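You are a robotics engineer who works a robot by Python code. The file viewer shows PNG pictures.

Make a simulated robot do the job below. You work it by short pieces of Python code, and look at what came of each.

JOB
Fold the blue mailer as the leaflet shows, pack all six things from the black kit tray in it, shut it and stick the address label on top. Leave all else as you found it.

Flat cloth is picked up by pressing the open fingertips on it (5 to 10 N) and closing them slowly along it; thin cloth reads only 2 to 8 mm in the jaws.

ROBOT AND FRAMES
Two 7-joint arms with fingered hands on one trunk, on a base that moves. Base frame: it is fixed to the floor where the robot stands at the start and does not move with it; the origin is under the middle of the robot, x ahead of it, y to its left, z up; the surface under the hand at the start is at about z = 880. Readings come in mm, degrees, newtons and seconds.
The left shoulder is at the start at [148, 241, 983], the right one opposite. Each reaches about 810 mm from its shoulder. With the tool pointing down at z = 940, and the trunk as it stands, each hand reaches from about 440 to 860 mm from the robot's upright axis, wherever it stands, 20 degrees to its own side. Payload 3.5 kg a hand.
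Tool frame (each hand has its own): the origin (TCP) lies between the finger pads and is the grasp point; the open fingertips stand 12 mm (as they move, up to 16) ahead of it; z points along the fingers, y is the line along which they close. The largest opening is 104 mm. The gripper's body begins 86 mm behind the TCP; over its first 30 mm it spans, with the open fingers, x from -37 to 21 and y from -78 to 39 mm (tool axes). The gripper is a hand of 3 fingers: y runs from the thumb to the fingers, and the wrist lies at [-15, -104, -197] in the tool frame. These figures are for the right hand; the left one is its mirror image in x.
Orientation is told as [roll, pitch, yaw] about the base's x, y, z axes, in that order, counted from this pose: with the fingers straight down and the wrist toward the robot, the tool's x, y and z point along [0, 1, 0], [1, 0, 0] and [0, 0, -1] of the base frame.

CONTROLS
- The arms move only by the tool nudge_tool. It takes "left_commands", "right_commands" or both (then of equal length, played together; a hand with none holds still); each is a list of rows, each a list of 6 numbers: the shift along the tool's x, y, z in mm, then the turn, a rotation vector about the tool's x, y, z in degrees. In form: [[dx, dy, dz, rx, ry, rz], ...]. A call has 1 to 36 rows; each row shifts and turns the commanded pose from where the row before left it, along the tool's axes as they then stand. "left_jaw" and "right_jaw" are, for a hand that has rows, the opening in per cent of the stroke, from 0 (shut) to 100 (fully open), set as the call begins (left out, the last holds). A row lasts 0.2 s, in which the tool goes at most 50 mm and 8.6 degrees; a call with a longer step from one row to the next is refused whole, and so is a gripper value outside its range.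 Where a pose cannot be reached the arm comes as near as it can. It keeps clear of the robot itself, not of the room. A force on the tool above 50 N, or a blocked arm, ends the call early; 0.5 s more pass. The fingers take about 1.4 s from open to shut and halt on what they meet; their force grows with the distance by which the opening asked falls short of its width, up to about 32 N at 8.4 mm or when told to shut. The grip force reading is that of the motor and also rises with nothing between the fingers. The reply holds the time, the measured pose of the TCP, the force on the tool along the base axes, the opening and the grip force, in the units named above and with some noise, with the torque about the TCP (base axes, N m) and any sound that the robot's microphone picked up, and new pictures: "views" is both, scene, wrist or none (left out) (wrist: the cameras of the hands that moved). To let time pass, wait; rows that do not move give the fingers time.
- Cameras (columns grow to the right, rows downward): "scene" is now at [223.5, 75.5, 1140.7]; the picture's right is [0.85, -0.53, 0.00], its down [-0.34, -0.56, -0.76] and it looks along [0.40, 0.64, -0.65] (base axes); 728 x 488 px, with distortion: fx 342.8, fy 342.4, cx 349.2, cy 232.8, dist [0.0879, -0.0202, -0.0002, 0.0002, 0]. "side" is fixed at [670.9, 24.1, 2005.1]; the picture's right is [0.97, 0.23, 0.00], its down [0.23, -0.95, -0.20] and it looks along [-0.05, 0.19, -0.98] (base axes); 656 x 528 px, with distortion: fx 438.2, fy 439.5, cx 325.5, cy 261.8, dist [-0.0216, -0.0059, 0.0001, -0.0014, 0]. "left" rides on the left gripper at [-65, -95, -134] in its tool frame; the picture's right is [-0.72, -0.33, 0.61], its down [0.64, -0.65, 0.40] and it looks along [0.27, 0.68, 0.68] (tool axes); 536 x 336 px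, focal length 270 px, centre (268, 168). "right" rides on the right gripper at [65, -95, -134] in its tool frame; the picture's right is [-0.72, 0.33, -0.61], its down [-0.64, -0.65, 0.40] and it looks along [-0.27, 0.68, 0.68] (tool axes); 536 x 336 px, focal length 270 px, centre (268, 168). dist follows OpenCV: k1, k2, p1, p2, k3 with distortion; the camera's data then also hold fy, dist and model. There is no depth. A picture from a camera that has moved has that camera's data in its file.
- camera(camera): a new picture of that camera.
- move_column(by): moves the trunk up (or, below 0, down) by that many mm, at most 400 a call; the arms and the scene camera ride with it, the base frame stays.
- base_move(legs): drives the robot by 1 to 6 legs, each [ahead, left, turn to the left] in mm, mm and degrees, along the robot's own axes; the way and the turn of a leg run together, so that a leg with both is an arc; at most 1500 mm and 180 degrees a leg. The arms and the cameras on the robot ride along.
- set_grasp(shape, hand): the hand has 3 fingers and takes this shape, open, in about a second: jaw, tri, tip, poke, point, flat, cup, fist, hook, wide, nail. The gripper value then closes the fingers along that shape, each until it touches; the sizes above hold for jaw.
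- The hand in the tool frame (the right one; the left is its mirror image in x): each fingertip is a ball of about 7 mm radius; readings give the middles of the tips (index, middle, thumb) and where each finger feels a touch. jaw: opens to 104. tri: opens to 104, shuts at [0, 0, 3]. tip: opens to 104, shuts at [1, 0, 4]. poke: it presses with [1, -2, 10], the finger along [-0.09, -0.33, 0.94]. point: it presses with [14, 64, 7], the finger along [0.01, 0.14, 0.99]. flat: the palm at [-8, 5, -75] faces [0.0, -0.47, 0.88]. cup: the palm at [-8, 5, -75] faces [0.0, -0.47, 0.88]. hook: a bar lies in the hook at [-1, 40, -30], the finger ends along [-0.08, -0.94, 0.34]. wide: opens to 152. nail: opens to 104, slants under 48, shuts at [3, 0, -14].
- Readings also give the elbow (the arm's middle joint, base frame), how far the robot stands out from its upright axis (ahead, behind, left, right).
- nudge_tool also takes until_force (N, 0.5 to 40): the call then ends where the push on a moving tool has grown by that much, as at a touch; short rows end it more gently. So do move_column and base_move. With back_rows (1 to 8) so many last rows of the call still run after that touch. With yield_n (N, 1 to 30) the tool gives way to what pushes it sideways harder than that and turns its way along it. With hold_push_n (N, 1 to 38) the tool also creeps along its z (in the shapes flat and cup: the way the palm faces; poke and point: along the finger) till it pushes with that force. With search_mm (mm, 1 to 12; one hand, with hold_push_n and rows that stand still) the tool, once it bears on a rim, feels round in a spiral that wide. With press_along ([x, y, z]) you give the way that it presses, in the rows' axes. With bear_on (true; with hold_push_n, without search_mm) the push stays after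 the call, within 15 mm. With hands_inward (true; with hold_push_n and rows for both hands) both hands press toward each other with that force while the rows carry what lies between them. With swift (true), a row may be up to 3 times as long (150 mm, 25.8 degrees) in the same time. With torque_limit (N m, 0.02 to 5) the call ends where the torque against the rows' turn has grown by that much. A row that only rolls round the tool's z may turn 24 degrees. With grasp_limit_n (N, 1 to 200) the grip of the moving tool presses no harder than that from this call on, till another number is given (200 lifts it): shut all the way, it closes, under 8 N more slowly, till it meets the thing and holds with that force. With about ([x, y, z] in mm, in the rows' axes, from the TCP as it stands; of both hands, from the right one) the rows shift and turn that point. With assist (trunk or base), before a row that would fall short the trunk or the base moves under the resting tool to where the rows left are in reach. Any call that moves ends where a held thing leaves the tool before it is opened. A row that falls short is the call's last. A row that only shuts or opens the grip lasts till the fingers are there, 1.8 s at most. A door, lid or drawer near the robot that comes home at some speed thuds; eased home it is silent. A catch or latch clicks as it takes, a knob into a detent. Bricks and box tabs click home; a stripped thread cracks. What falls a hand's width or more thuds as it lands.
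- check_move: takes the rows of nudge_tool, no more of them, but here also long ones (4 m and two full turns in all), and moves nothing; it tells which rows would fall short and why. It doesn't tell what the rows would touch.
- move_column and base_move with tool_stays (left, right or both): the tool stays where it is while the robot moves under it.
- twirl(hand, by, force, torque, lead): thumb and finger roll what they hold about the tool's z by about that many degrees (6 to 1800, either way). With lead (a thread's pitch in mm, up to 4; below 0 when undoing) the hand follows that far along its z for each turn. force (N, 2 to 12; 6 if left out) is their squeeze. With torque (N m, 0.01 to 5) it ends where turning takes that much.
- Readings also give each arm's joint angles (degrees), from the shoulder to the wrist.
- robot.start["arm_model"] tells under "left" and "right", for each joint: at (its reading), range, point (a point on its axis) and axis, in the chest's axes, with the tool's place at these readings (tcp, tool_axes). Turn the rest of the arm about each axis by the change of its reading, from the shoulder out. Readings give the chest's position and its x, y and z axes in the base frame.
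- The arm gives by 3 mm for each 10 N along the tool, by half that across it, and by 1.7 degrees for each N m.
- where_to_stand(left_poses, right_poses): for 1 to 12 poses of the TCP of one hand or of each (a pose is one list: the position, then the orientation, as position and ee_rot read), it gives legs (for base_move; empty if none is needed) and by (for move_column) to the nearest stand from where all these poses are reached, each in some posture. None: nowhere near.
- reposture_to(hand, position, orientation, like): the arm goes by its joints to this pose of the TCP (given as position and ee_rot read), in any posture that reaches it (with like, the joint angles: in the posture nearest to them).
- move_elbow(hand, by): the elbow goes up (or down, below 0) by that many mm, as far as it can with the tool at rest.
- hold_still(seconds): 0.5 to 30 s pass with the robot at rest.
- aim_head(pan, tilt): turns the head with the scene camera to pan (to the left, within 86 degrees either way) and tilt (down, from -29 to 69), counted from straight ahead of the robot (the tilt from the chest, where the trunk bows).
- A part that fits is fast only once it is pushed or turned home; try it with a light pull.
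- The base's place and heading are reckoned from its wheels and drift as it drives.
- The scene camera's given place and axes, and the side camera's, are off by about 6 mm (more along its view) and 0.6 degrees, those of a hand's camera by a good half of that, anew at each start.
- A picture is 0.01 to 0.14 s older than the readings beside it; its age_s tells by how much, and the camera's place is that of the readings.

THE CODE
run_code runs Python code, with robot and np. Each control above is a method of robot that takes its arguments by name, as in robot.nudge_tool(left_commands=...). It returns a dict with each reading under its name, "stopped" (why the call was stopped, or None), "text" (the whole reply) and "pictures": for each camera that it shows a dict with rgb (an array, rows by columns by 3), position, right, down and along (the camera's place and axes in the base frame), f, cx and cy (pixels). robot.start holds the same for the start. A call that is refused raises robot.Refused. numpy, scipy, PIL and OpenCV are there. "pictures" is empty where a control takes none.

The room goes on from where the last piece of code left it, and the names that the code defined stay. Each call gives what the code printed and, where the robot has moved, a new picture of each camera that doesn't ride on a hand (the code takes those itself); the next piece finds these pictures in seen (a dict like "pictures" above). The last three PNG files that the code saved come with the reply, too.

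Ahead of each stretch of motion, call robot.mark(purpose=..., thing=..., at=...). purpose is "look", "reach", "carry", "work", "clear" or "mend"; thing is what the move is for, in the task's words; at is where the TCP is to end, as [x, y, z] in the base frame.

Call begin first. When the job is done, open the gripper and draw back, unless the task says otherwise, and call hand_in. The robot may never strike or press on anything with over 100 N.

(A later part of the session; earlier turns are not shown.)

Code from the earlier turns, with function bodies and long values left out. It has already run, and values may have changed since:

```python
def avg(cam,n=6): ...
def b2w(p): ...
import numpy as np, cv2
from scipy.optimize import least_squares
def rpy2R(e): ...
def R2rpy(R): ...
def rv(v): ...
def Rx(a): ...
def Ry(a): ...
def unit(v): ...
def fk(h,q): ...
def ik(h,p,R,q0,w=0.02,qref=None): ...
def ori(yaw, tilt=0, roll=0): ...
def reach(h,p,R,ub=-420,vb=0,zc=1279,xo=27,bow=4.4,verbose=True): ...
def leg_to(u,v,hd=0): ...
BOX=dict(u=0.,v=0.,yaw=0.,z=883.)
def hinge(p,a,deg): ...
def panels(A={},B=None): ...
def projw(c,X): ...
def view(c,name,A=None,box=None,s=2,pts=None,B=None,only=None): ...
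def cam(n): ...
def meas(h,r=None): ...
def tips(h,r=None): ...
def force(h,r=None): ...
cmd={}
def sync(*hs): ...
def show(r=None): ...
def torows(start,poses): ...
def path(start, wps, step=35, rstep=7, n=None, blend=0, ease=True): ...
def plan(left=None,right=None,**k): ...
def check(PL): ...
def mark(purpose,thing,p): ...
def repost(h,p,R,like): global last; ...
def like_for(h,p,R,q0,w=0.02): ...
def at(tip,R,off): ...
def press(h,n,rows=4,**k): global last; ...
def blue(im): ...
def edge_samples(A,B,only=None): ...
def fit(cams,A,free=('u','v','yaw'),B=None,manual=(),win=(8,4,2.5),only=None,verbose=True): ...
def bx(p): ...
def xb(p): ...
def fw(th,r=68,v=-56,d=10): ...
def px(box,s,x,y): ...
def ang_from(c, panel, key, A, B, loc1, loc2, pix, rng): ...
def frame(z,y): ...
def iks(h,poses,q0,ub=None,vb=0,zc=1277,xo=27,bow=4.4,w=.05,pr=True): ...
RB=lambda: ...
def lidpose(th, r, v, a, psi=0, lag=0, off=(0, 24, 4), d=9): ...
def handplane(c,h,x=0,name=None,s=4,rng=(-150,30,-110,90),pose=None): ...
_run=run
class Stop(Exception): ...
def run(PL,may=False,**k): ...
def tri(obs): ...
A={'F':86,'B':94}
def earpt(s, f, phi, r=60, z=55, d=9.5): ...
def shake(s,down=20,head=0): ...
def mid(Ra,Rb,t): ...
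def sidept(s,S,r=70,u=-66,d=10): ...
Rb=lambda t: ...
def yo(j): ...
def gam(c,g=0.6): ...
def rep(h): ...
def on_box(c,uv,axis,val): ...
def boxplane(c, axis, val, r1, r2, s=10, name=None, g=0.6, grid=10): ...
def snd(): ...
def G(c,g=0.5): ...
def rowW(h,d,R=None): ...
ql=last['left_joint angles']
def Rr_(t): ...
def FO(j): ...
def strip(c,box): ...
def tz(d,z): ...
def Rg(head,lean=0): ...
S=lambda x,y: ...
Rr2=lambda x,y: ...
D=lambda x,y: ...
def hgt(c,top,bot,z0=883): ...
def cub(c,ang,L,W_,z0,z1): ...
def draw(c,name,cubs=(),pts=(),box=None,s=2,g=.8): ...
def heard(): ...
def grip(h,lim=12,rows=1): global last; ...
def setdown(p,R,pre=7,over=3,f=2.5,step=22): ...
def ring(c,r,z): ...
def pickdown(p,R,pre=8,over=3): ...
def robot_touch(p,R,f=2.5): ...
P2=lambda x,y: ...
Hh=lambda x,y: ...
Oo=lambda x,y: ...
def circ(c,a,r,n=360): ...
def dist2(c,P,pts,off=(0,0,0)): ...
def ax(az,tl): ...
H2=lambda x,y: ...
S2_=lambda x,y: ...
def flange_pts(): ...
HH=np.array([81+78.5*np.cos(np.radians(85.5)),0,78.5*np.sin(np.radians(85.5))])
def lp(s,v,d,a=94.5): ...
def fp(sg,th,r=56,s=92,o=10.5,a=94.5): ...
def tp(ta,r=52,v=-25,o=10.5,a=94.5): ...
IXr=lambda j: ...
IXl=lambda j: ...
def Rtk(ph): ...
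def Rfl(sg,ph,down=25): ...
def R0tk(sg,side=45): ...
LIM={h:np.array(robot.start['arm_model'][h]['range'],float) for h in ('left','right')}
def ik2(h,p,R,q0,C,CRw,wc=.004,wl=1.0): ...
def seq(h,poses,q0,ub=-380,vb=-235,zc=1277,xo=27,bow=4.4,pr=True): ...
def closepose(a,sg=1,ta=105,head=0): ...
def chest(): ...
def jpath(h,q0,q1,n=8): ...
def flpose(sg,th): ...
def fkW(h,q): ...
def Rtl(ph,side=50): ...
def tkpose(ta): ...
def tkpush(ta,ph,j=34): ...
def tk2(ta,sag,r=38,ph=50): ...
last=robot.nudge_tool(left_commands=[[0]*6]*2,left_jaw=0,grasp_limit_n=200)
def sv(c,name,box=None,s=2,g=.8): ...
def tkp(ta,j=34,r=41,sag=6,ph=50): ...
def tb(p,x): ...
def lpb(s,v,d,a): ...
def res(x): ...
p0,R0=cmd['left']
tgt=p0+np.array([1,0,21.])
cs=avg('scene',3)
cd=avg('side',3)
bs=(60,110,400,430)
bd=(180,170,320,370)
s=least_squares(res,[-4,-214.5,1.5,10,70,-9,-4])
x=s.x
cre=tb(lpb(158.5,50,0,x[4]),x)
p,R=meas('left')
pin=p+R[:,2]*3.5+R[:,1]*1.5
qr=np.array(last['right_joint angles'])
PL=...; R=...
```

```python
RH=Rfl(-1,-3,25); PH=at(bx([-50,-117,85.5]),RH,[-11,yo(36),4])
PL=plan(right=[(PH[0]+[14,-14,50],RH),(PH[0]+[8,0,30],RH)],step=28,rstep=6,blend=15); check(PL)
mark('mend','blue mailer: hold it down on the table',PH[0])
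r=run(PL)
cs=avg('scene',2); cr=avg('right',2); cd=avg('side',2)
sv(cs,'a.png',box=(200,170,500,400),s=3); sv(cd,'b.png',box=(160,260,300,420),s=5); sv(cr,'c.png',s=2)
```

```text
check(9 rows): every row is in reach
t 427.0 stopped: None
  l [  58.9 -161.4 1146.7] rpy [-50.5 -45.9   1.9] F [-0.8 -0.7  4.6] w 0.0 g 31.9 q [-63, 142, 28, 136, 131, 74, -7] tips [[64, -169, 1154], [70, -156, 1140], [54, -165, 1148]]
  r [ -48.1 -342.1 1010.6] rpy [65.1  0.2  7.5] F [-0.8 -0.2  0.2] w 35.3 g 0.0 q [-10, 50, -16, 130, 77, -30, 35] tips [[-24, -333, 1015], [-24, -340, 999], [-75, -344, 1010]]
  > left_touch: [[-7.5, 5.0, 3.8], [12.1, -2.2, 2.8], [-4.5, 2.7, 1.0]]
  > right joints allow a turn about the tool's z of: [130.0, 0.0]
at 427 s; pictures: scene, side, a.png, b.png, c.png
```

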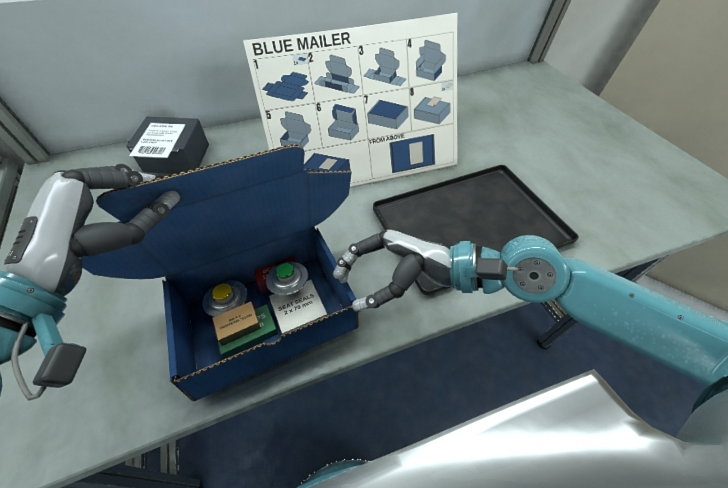

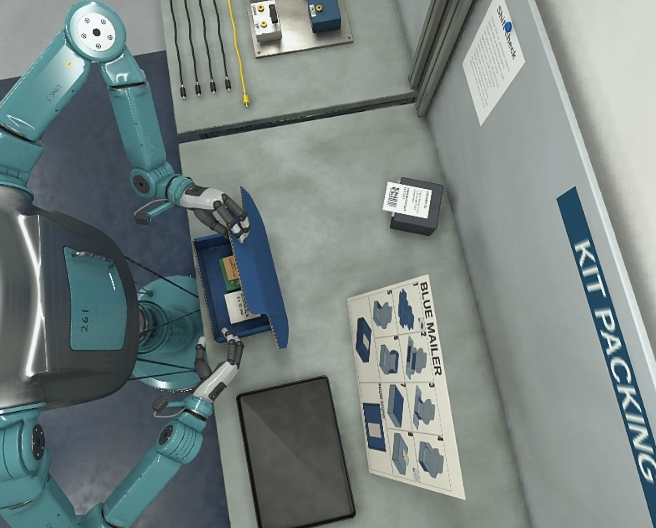

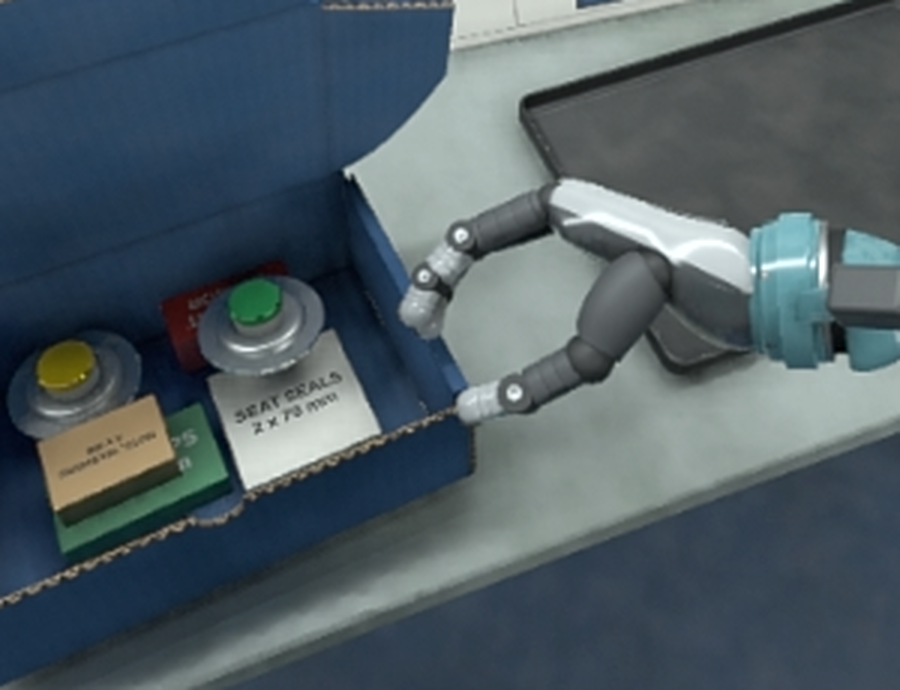

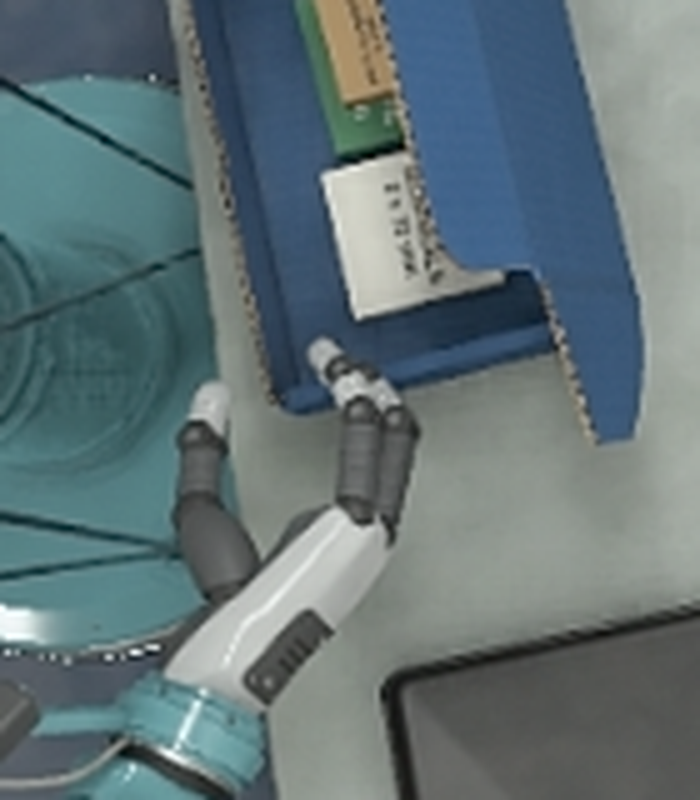

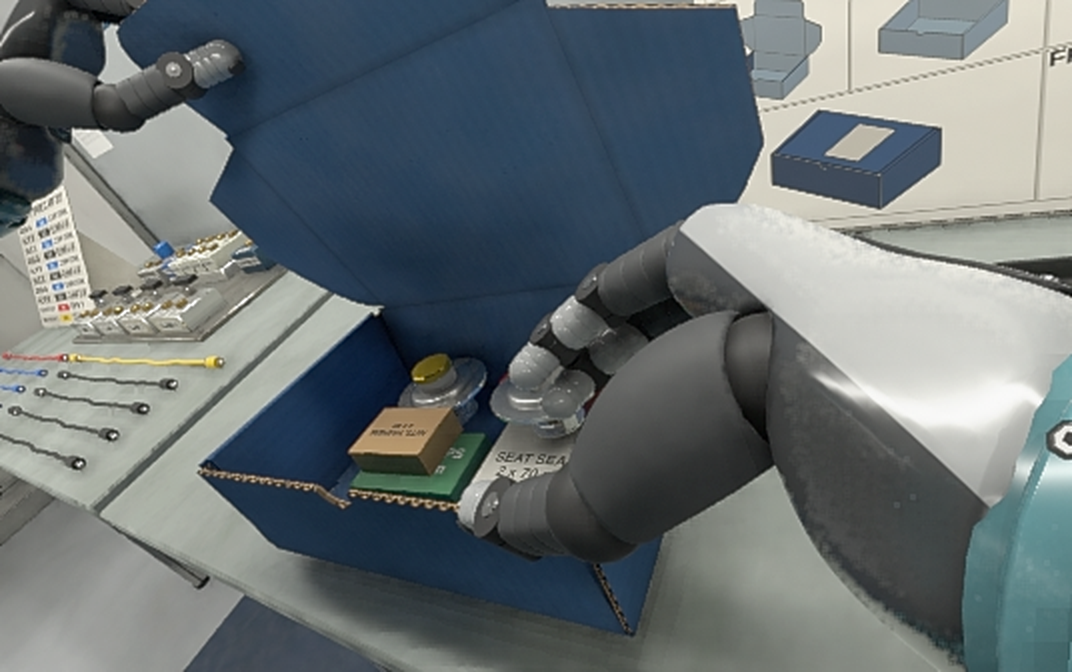

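```python
PL=plan(right=[(PH[0]+[7,3,17],RH),(PH[0]+[0,2,0],RH),(PH[0]+[0,2,-10],RH)],step=3,rstep=6)
r=run(PL,until_force=10); print(xb(meas('left')[0]),last['left_moment'])
cs=avg('scene',3); cd=avg('side',3)
sv(cs,'a.png',box=(60,110,400,430),s=3); sv(cd,'b.png',box=(180,170,320,370),s=5)
```

```text
t 430.7 stopped: None
  l [  58.9 -163.4 1149. ] rpy [-50.5 -46.2   1.9] F [-1.9 -2.7  8.6] w 0.0 g 32.1 q [-62, 142, 28, 136, 131, 74, -7] tips [[65, -171, 1157], [71, -157, 1142], [54, -167, 1150]]
  r [ -57.2 -338.1  974.4] rpy [65.1 -0.7  7.5] F [-1.2 -0.2  7.9] w 36.9 g 0.0 q [-12, 48, -19, 125, 82, -26, 23] tips [[-33, -329, 979], [-32, -335, 964], [-84, -340, 973]]
  > left_touch: [[-5.4, 5.0, 3.9], [11.4, -1.7, 2.9], [-4.2, 2.0, 1.3]]
  > right_touch: [-, [-15.2, 32.1, -0.9], -]
  > right joints allow a turn about the tool's z of: [0.0, 0.0]
[ 52.61090705  48.40734909 265.5       ] [0.07, 0.07, -0.05]
at 431 s; pictures: scene, side, a.png, b.png
```

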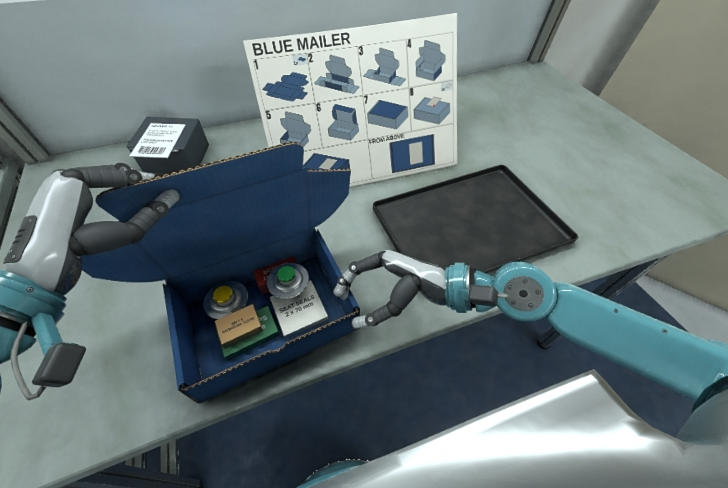

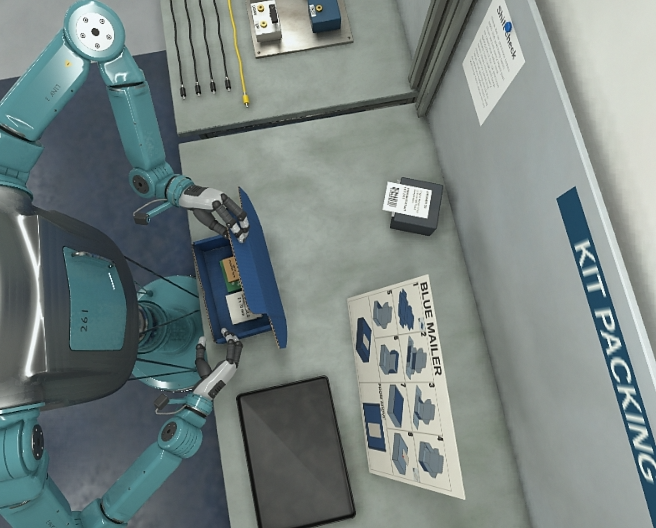

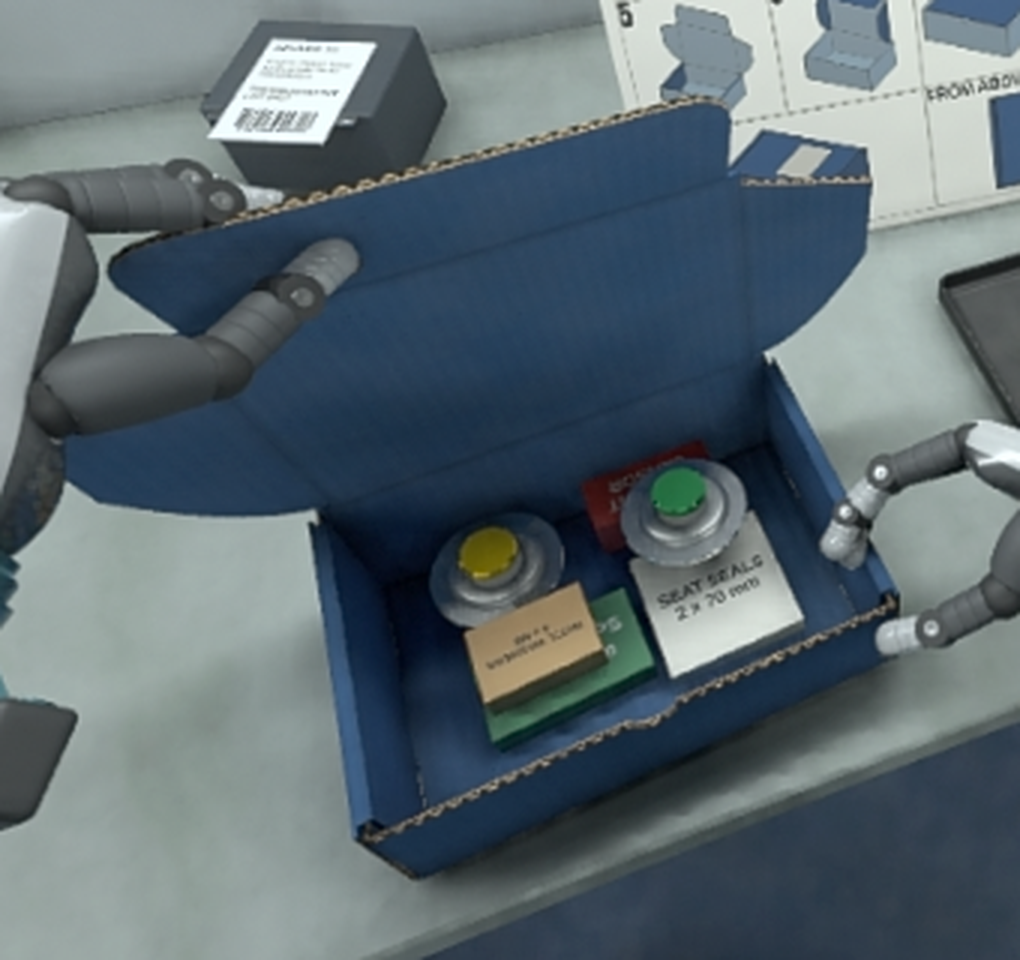

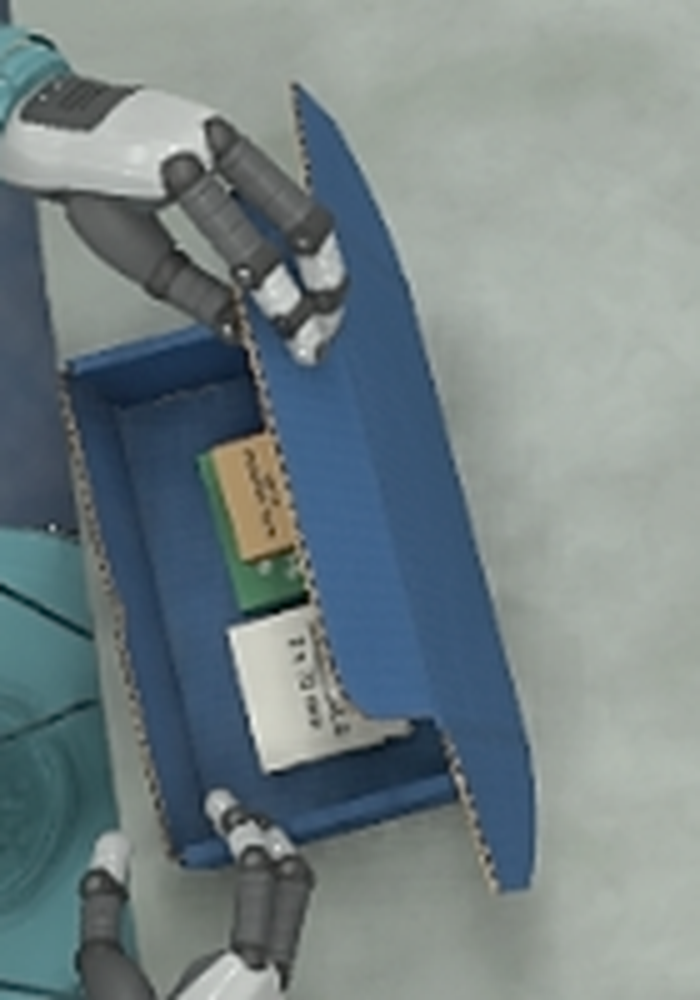

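```python
obs=[(cs,px(bs,3,358,838),lambda x:[-81,124.5,78]),(cs,px(bs,3,897,603),lambda x:[-81,-124.5,78]),(cs,px(bs,3,415,878),lambda x:[-82,124.5,-1]),
(cs,px(bs,3,316,512),lambda x:HH+[0,116,0]),(cs,px(bs,3,766,350),lambda x:HH+[0,-116,0]),(cs,px(bs,3,732,175),lambda x:lpb(158.5,-113,0,x[4])),(cs,px(bs,3,178,332),lambda x:lpb(158.5,113,0,x[4])),
(cs,px(bs,3,870,179),lambda x:lpb(127,-183,0,x[4])),
(cd,px(bd,5,62,372),lambda x:[-81,124.5,78]),(cd,px(bd,5,175,860),lambda x:[-81,-124.5,78]),(cd,px(bd,5,437,718),lambda x:lpb(158.5,-113,0,x[4])),(cd,px(bd,5,495,892),lambda x:lpb(127,-183,0,x[4])),(cd,px(bd,5,294,82),lambda x:lpb(127,183,0,x[4]))]
s=least_squares(res,[-4,-214.5,1.5,3,80,-9,-4]); print(s.x.round(1), np.abs(s.fun).round(1))
x=s.x
A2=dict(A); A2.update(lid=94.5-x[4],tuck=20); B2=dict(BOX); B2.update(u=x[0],v=x[1],yaw=x[2])
A3,B3=fit([cs],A2,free=('u','v','yaw','lid','tuck','B'),B=B2)
view(cs,'a.png',A3,(60,110,400,430),3,B=B3); print(A3,B3)
```

```text
[  13.8 -215.7    4.8   -1.5   85.    -7.9   -7.9] [0.4 0.4 1.5 0.1 1.6 0.2 4.9 1.8 3.5 3.8 0.1 0.1 1.4 0.  0.1 0.2 0.2 1.
 0.3 0.5 0.2 0.9 0.9 0.3 1.3 0.4]
fit {'u': 7.7, 'v': -215.6, 'yaw': 5.0, 'lid': 13.5, 'tuck': 14.3, 'B': 83.3} n [147] med 0.61
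{'F': 89.5, 'B': np.float64(83.2781321603473), 'eBR': 90, 'eFR': 90, 'eBL': 90, 'eFL': 90, 'SL': 90, 'PL': 90, 'IL': 90, 'SR': 90, 'PR': 90, 'IR': 90, 'lid': np.float64(13.522768424979722), 'tuck': np.float64(14.340365614894313), 'dL': 0, 'dR': 0} {'u': np.float64(7.683382850804118), 'v': np.float64(-215.62871459992292), 'yaw': np.float64(4.992161770488716), 'z': 883.5}
at 431 s; pictures: a.png
```

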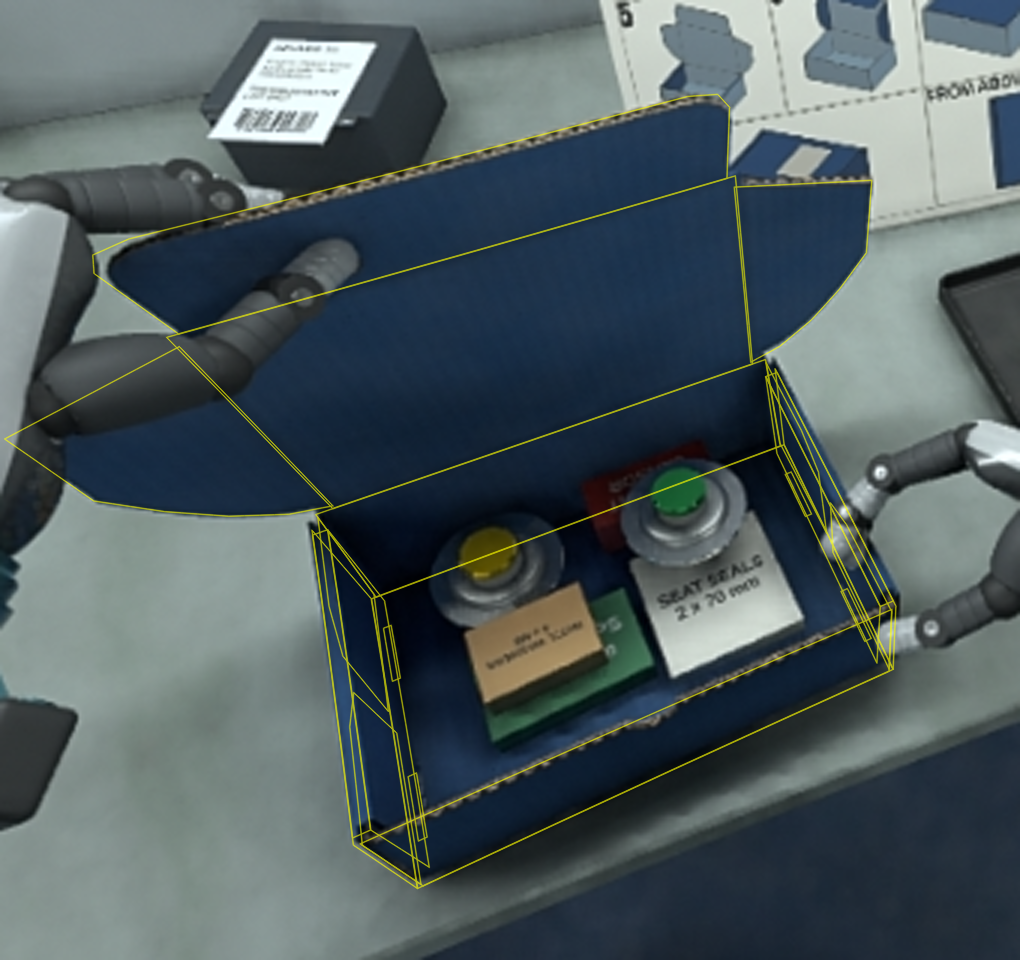

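```python
BOX.update(u=10.0,v=-215.6,yaw=4.9)
Rk=Rtl(50)
pc,Rc=cmd['left']; print(xb(pc), xb(meas('left')[0]), xb(pc+Rc[:,2]*3.5+Rc[:,1]*1.5))
def tk3(be,D,R=None):
    R=Rk if R is None else R
    t=np.radians(be); return (bx(HH+[D*np.sin(t),45.5,D*np.cos(t)])-R[:,2]*3.5-R[:,1]*1.5,R)
path=[(-2,184),(6,180),(13,173),(17,166),(19,158),(20,150),(20,141)]
W4=[tk3(*a) for a in path]
for p,R in W4: print(xb(p).round(1))
PL=plan(left=W4,step=6,rstep=4); check(PL)
ql=np.array(last['left_joint angles']); _=seq('left',W4,ql)
```

```text
[ 53.96993933  50.04422258 260.31654234] [ 53.206915    47.86062347 265.5       ] [ 56.46225852  47.21026837 259.80954274]
[ 79.6  48.2 260.2]
[104.8  48.2 255.3]
[124.9  48.2 244.8]
[134.5  48.2 235. ]
[137.4  48.2 225.7]
[137.3  48.2 217.2]
[134.2  48.2 208.8]
Traceback (most recent call last):
  File "code166", line 10, in <module>
    PL=plan(left=W4,step=6,rstep=4); check(PL)
TypeError: 'list' object is not callable
at 431 s; pictures: none, as the robot has not moved
```

```python
import dis,gc,types,linecache
cands=[o for o in gc.get_objects() if isinstance(o,types.FunctionType) and o.__name__=='path']
print(cands)
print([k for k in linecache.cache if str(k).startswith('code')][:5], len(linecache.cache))
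dis.dis(plan)
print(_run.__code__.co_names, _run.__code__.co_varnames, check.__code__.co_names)
print({k:(np.array(v).shape) for k,v in PL.items()} if isinstance(PL,dict) else PL)
print(PL)
```

```text
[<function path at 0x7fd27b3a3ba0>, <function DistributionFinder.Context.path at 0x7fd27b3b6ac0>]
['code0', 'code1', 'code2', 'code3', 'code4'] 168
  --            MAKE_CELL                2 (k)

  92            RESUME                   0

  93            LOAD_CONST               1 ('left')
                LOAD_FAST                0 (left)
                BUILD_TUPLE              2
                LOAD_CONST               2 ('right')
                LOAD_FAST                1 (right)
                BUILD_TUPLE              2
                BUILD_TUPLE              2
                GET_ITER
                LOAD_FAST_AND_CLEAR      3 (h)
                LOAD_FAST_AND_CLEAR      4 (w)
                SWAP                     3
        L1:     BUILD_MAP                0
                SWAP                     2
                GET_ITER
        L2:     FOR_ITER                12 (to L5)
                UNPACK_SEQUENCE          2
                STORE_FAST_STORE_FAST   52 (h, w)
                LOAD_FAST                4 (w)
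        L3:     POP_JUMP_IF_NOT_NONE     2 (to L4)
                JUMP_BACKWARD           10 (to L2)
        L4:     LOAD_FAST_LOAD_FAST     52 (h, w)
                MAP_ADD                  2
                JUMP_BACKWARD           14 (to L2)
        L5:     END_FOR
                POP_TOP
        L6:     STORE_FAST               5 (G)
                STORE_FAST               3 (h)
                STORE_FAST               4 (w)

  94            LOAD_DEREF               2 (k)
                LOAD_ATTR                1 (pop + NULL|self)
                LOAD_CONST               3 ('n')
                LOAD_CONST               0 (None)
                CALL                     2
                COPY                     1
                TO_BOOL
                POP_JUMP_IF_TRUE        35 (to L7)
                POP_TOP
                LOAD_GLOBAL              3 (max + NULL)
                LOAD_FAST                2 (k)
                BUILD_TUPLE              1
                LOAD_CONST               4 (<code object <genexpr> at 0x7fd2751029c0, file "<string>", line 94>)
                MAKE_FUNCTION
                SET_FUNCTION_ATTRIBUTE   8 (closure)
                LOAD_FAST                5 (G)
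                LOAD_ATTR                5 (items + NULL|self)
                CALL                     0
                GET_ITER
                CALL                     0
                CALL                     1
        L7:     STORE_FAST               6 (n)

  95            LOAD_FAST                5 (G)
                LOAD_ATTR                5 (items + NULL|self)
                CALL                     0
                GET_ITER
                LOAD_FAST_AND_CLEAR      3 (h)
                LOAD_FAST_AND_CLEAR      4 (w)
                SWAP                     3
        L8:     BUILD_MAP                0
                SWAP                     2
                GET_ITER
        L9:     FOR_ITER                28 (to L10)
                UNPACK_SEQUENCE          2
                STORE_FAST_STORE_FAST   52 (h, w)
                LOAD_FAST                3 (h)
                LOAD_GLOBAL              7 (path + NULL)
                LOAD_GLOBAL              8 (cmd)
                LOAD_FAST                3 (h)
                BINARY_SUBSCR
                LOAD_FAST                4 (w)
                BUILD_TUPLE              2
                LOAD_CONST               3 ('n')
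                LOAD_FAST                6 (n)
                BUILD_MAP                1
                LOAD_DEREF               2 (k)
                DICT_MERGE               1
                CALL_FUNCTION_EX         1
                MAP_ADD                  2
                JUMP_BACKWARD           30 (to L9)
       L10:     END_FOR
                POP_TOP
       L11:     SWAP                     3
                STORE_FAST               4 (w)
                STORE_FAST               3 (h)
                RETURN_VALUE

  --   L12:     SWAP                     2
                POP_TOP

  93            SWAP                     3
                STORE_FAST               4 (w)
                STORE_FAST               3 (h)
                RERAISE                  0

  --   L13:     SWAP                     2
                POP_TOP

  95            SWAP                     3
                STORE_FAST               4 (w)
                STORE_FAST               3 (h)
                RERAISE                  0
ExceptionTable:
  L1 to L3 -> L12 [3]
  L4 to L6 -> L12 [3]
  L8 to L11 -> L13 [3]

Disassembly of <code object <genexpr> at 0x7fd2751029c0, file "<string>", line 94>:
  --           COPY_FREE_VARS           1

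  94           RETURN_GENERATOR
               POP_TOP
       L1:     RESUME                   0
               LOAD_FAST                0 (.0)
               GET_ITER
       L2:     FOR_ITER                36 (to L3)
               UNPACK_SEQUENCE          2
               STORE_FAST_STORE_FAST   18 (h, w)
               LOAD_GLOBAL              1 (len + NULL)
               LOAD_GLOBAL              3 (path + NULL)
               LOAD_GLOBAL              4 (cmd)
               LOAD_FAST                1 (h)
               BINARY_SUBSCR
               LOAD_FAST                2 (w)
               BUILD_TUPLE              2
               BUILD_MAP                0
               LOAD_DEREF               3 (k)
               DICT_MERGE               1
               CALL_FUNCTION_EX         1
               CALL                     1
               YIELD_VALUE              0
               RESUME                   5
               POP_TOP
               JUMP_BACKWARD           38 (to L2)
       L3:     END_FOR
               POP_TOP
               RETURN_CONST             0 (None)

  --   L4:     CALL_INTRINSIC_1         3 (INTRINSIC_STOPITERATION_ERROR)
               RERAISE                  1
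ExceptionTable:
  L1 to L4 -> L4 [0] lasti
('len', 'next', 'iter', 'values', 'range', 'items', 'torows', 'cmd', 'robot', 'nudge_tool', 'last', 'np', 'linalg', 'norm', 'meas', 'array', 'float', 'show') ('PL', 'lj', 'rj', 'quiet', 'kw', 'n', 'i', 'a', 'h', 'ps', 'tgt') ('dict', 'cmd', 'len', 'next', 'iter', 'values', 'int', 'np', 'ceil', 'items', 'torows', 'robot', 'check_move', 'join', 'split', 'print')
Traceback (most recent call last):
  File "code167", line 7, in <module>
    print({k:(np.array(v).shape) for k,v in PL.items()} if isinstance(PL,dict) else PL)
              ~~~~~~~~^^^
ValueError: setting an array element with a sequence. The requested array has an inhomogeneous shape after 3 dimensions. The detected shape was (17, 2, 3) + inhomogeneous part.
at 431 s; pictures: none, as the robot has not moved
```

```python
t=''.join(linecache.cache['code10'][2]); i=t.index('def path('); j=t.index('def plan(')
exec(t[i:j])
# any other helper names shadowed?
import re
defs=set()
for kk,vv in linecache.cache.items():
    if str(kk).startswith('code') and len(vv)>2: defs|=set(re.findall(r'^def (\w+)\(',''.join(vv[2]),re.M))
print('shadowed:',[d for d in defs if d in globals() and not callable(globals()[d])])
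PL=plan(left=W4,step=6,rstep=4); check(PL)
ql=np.array(last['left_joint angles']); _=seq('left',W4,ql)
```

```text
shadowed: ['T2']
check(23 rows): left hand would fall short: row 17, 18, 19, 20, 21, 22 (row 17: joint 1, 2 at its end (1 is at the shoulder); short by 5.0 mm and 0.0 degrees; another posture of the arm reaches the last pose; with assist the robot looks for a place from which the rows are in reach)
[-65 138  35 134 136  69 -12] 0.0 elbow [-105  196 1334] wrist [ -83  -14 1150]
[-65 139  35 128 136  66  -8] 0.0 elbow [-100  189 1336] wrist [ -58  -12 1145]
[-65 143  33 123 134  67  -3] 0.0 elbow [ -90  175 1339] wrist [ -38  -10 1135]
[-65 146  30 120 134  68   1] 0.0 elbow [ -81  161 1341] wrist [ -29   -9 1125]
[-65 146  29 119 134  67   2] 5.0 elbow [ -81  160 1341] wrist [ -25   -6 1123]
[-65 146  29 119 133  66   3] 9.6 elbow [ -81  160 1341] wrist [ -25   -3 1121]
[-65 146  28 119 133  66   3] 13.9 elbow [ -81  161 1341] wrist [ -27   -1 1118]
at 431 s; pictures: scene, side
```

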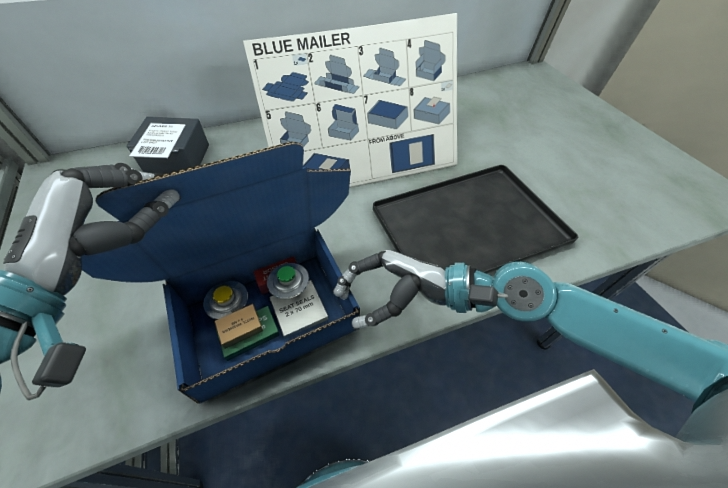

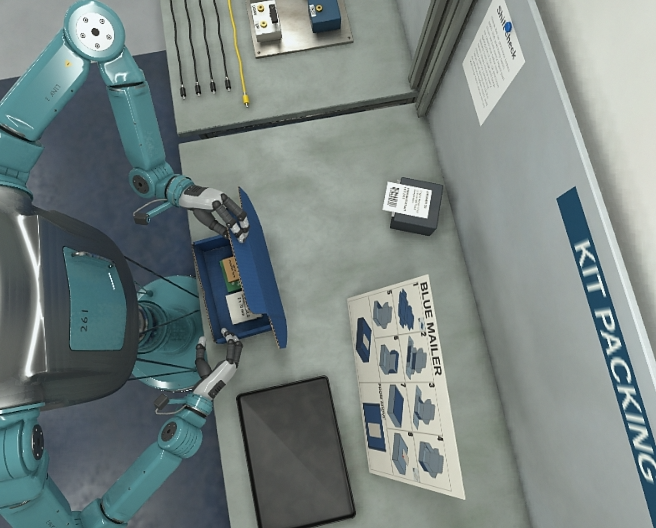

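```python
for phs in ([50,50,55,60,66,72,78],[50,52,58,66,74,82,90],[50,50,52,55,58,61,64]):
    bd_=[(-2,184),(6,180),(12,173),(15,166),(16,158),(16,150),(16,141)]
    W4=[tk3(a,b,Rtl(ph)) for (a,b),ph in zip(bd_,phs)]
    PL=plan(left=W4,step=6,rstep=4); check(PL); _=seq('left',W4,ql)
```

```text
check(22 rows): left hand would fall short: row 14, 15, 16, 17, 18, 19, 20, 21 (row 14: joint 1, 2 at its end (1 is at the shoulder); short by 4.0 mm and 1.0 degrees; another posture of the arm reaches the last pose; with assist the robot looks for a place from which the rows are in reach)
[-65 138  35 134 136  69 -12] 0.0 elbow [-105  196 1334] wrist [ -83  -14 1150]
[-65 139  35 128 136  66  -8] 0.0 elbow [-100  189 1336] wrist [ -58  -12 1145]
[-65 146  29 122 132  74  -2] 0.6 elbow [ -81  160 1341] wrist [ -41  -10 1122]
[-65 146  28 120 128  73  -3] 12.8 elbow [ -81  161 1341] wrist [ -32   -1 1117]
[-65 146  26 119 124  74  -4] 25.9 elbow [ -82  162 1340] wrist [ -29    8 1112]
[-65 146  24 118 120  76  -6] 38.3 elbow [ -82  162 1340] wrist [ -29   15 1107]
[-65 146  23 117 117  77  -8] 51.1 elbow [ -82  163 1339] wrist [ -28   23 1103]
check(23 rows): left hand would fall short: row 13, 14, 15, 16, 17, 18, 19, 20, 21, 22 (row 13: joint 1, 2 at its end (1 is at the shoulder); short by 7.0 mm and 2.0 degrees; another posture of the arm reaches the last pose; with assist the robot looks for a place from which the rows are in reach)
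[-65 138  35 134 136  69 -12] 0.0 elbow [-105  196 1334] wrist [ -83  -14 1150]
[-65 141  33 128 134  69  -8] 0.0 elbow [ -96  183 1337] wrist [ -58  -12 1140]
[-65 146  28 122 130  75  -3] 4.9 elbow [ -81  161 1341] wrist [ -40   -7 1120]
[-65 146  26 119 124  75  -4] 21.4 elbow [ -81  161 1340] wrist [ -30    5 1114]
[-65 146  24 118 119  77  -7] 37.2 elbow [ -82  162 1340] wrist [ -26   15 1108]
[-65 146  23 116 115  78 -10] 52.1 elbow [ -82  163 1339] wrist [ -23   24 1103]
[-65 146  21 115 110  80 -13] 67.1 elbow [ -82  163 1339] wrist [ -21   33 1099]
check(21 rows): left hand would fall short: row 15, 16, 17, 18, 19, 20 (row 15: joint 1, 2 at its end (1 is at the shoulder); short by 7.0 mm and 2.0 degrees; another posture of the arm reaches the last pose; with assist the robot looks for a place from which the rows are in reach)
[-65 138  35 134 136  69 -12] 0.0 elbow [-105  196 1334] wrist [ -83  -14 1150]
[-65 139  35 128 136  66  -8] 0.0 elbow [-100  189 1336] wrist [ -58  -12 1145]
[-65 144  31 123 133  70  -3] 0.0 elbow [ -87  170 1340] wrist [ -41  -10 1130]
[-65 146  29 121 131  72  -1] 5.7 elbow [ -81  160 1341] wrist [ -33   -6 1121]
[-65 146  27 120 129  72  -1] 14.5 elbow [ -81  161 1340] wrist [ -32    0 1117]
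[-65 146  26 120 127  72  -2] 22.7 elbow [ -81  161 1340] wrist [ -33    5 1113]
[-65 146  25 120 125  73  -3] 31.5 elbow [ -82  162 1340] wrist [ -34   10 1110]
at 431 s; pictures: scene, side
```

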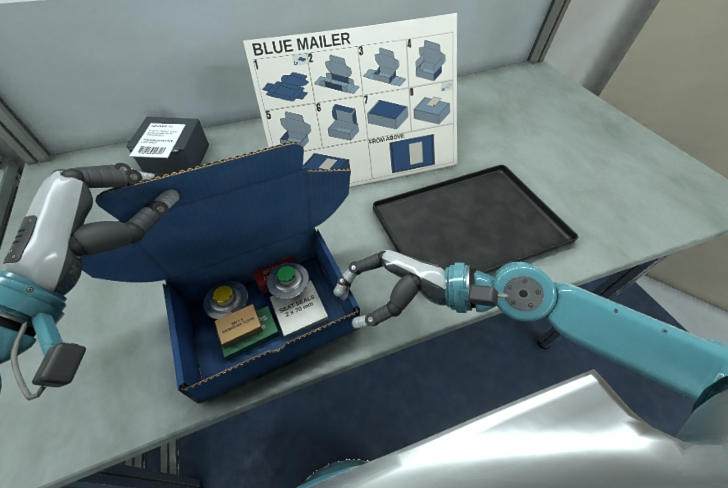

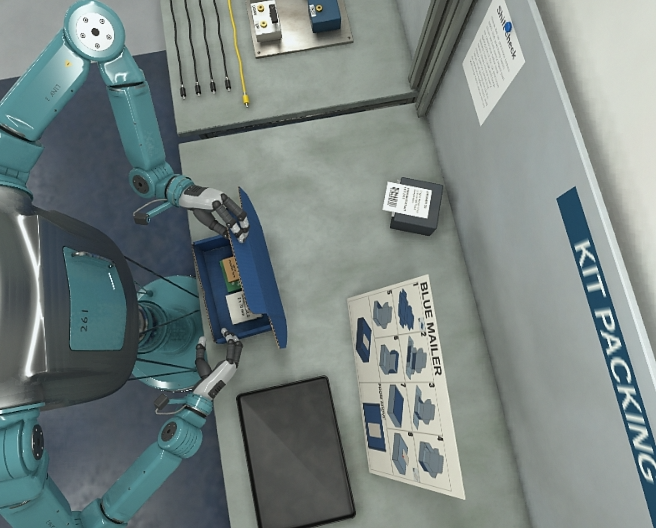

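```python
W4=[tk3(*a) for a in [(-2,184),(6,180),(12,173),(14.5,166)]]
PL=plan(left=W4,step=6,rstep=4,blend=6); check(PL)
mark('work','tuck flap of the lid',W4[-1][0])
r=run(PL); cmd['left']=W4[-1]
print(xb(meas('left')[0]),last['left_moment'])
cs=avg('scene',3); cd=avg('side',3); cl=avg('left',2)
sv(cs,'a.png',box=(60,110,400,430),s=3); sv(cd,'b.png',box=(180,170,320,370),s=5); sv(cl,'c.png',s=2)
```

```text
check(16 rows): every row is in reach
t 434.4 stopped: None
  l [ 132.7 -154.8 1134.3] rpy [-51.6 -47.    6.5] F [ 3.8  1.8 15.6] w 0.0 g 31.0 q [-66, 146, 30, 121, 133, 70, 1] tips [[139, -162, 1143], [146, -148, 1129], [129, -158, 1137]]
  r [ -57.4 -336.5  975.1] rpy [65.2 -0.8  7.5] F [-1.7  1.4  9.2] w 36.3 g 0.1 q [-12, 48, -19, 126, 82, -26, 24] tips [[-33, -327, 979], [-32, -334, 963], [-84, -338, 974]]
  > left_touch: [[-6.8, 5.6, 5.6], [13.1, 1.7, 3.8], [-5.3, 3.8, -0.9]]
  > right_touch: [-, [-16.7, 32.9, -1.5], -]
  > left joints allow a turn about the tool's z of: [0.0, 0.0]
[127.48599907  50.05781922 250.8       ] [0.0, -0.3, 0.05]
at 434 s; pictures: scene, side, a.png, b.png, c.png
```

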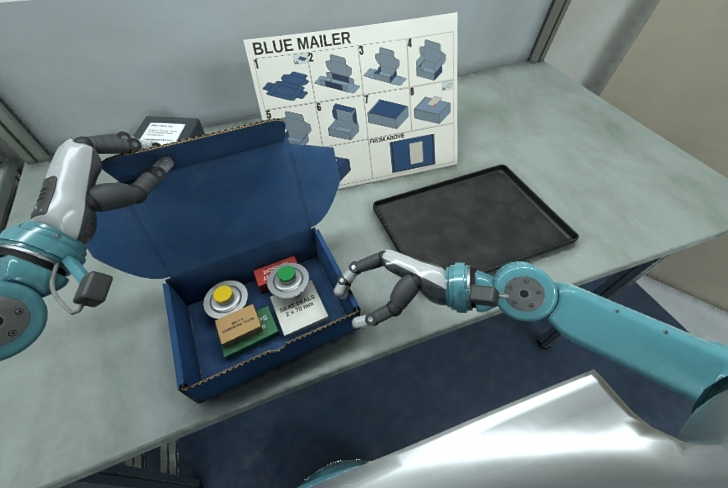

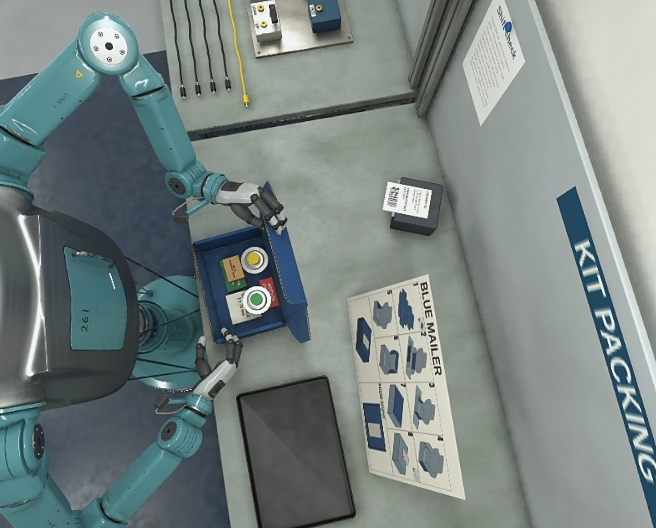

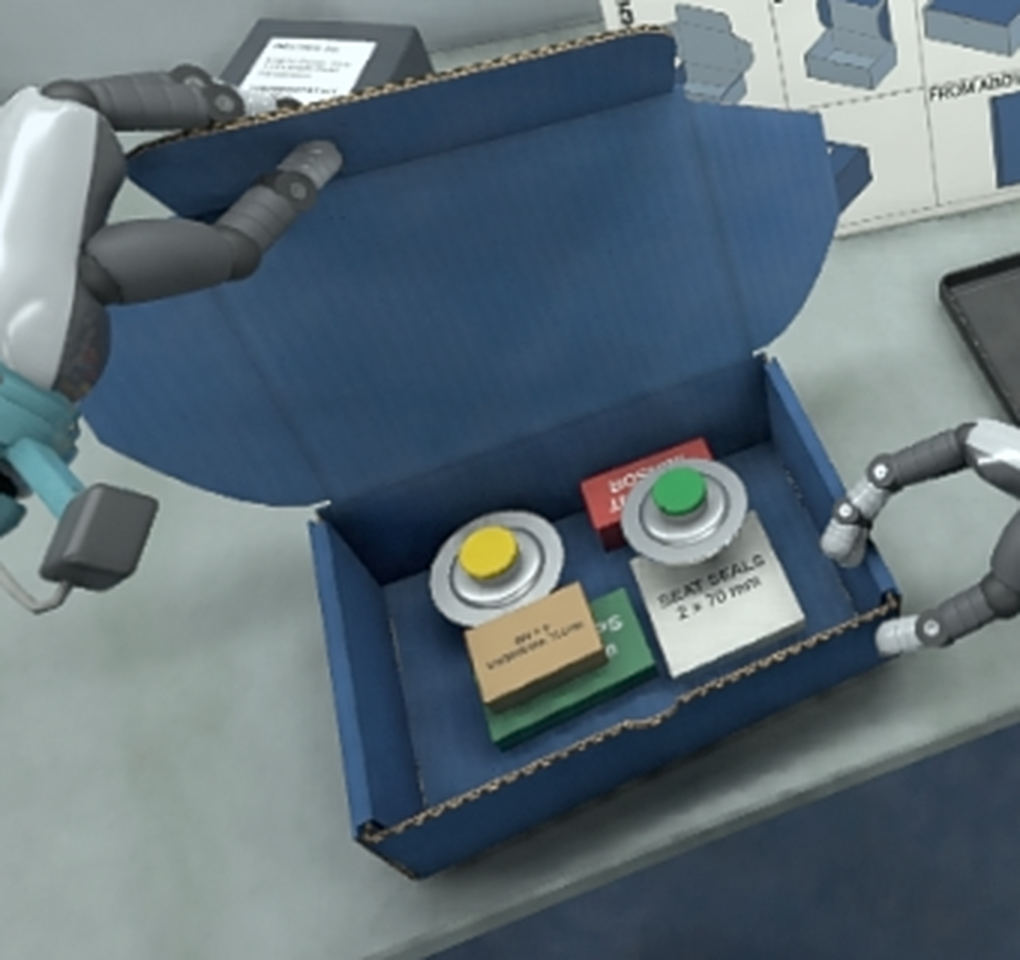

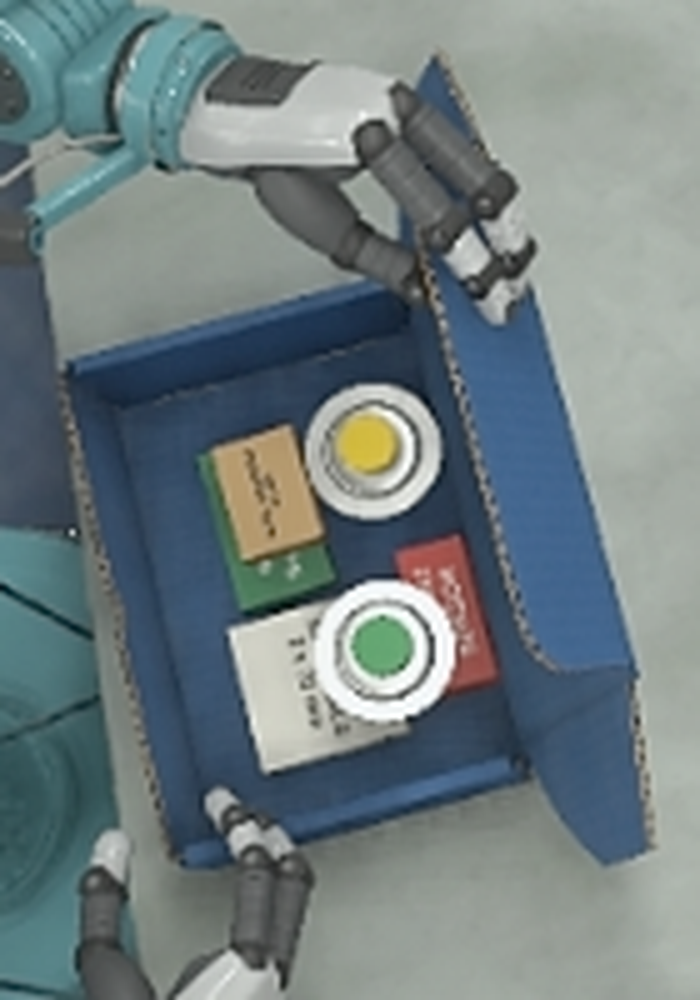

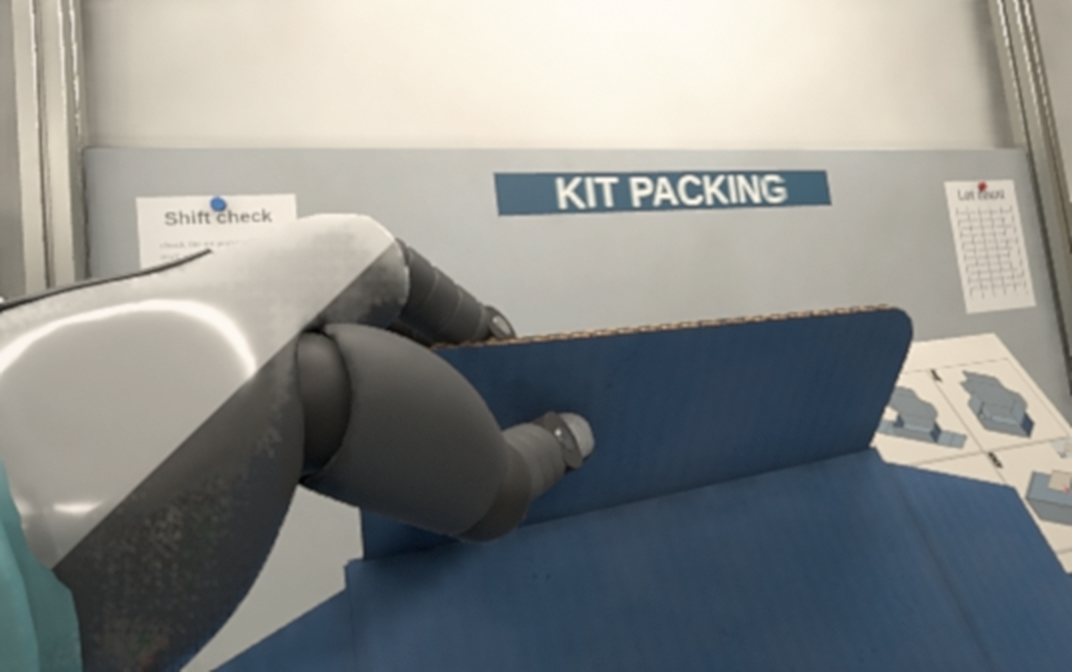

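```python
A2=dict(A); A2.update(lid=-18,tuck=55)
A3,B3=fit([cs],A2,free=('u','v','yaw','lid','tuck'),B=dict(BOX))
view(cs,'a.png',A3,(60,90,400,430),3,B=B3)
def tkq(ta,a,j,r=30,sag=6,R=None):
    tip=tp(ta,r=r,v=55,o=8.5,a=a)-np.array([0,0,sag]); return at(tip,R,np.array([11.,yo(j),4]))
for ro in (0,5,9):
    R1=Rx(ro)@Rk
    W5=[tk3(14,163,Rx(ro/2)@Rk),tk3(12,159,R1)]
    W6=[tkq(90,111,26,R=R1),tkq(100,110,26,R=R1),tkq(113,109,26,R=R1)]
    print([xb(p).round(0) for p,R in W5+W6])
    PL=plan(left=W5+W6,step=5,rstep=3); check(PL); _=seq('left',W5[-1:]+W6[-1:],np.array(last['left_joint angles']))
```

```text
fit {'u': 8.9, 'v': -215.2, 'yaw': 5.0, 'lid': -21.0, 'tuck': 57.1} n [145] med 0.74
[array([125.,  48., 234.]), array([119.,  48., 232.]), array([ 98.,  51., 229.]), array([ 92.,  51., 225.]), array([ 87.,  51., 219.])]
check(11 rows): left hand would fall short: row 1, 9, 11 (row 1: joint 1, 2 at its end (1 is at the shoulder); short by 4.0 mm and 0.0 degrees; another posture of the arm reaches the last pose; with assist the robot looks for a place from which the rows are in reach)
[-65 146  29 123 134  71  -1] 0.4 elbow [ -81  160 1341] wrist [ -44  -10 1122]
[-65 146  26 129 133  76  -3] 5.4 elbow [ -82  162 1340] wrist [ -74   -6 1116]
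[array([125.,  48., 235.]), array([119.,  48., 232.]), array([ 98.,  52., 229.]), array([ 93.,  52., 225.]), array([ 87.,  52., 218.])]
check(11 rows): left hand would fall short: row 11 (row 11: joint 1, 2 at its end (1 is at the shoulder); short by 4.0 mm and 0.0 degrees; another posture of the arm reaches the last pose; with assist the robot looks for a place from which the rows are in reach)
[-65 143  33 124 136  65  -9] 0.0 elbow [ -90  174 1339] wrist [ -44  -12 1135]
[-65 146  27 129 135  74  -9] 0.0 elbow [ -83  164 1340] wrist [ -76  -11 1121]
[array([125.,  48., 235.]), array([119.,  48., 232.]), array([ 98.,  52., 229.]), array([ 93.,  52., 224.]), array([ 87.,  52., 218.])]
check(12 rows): every row is in reach
[-65 141  35 125 139  61 -15] 0.0 elbow [ -96  183 1337] wrist [ -44  -13 1145]
[-65 143  30 131 137  69 -15] 0.0 elbow [ -91  176 1338] wrist [ -76  -12 1131]
at 434 s; pictures: scene, side, a.png
```

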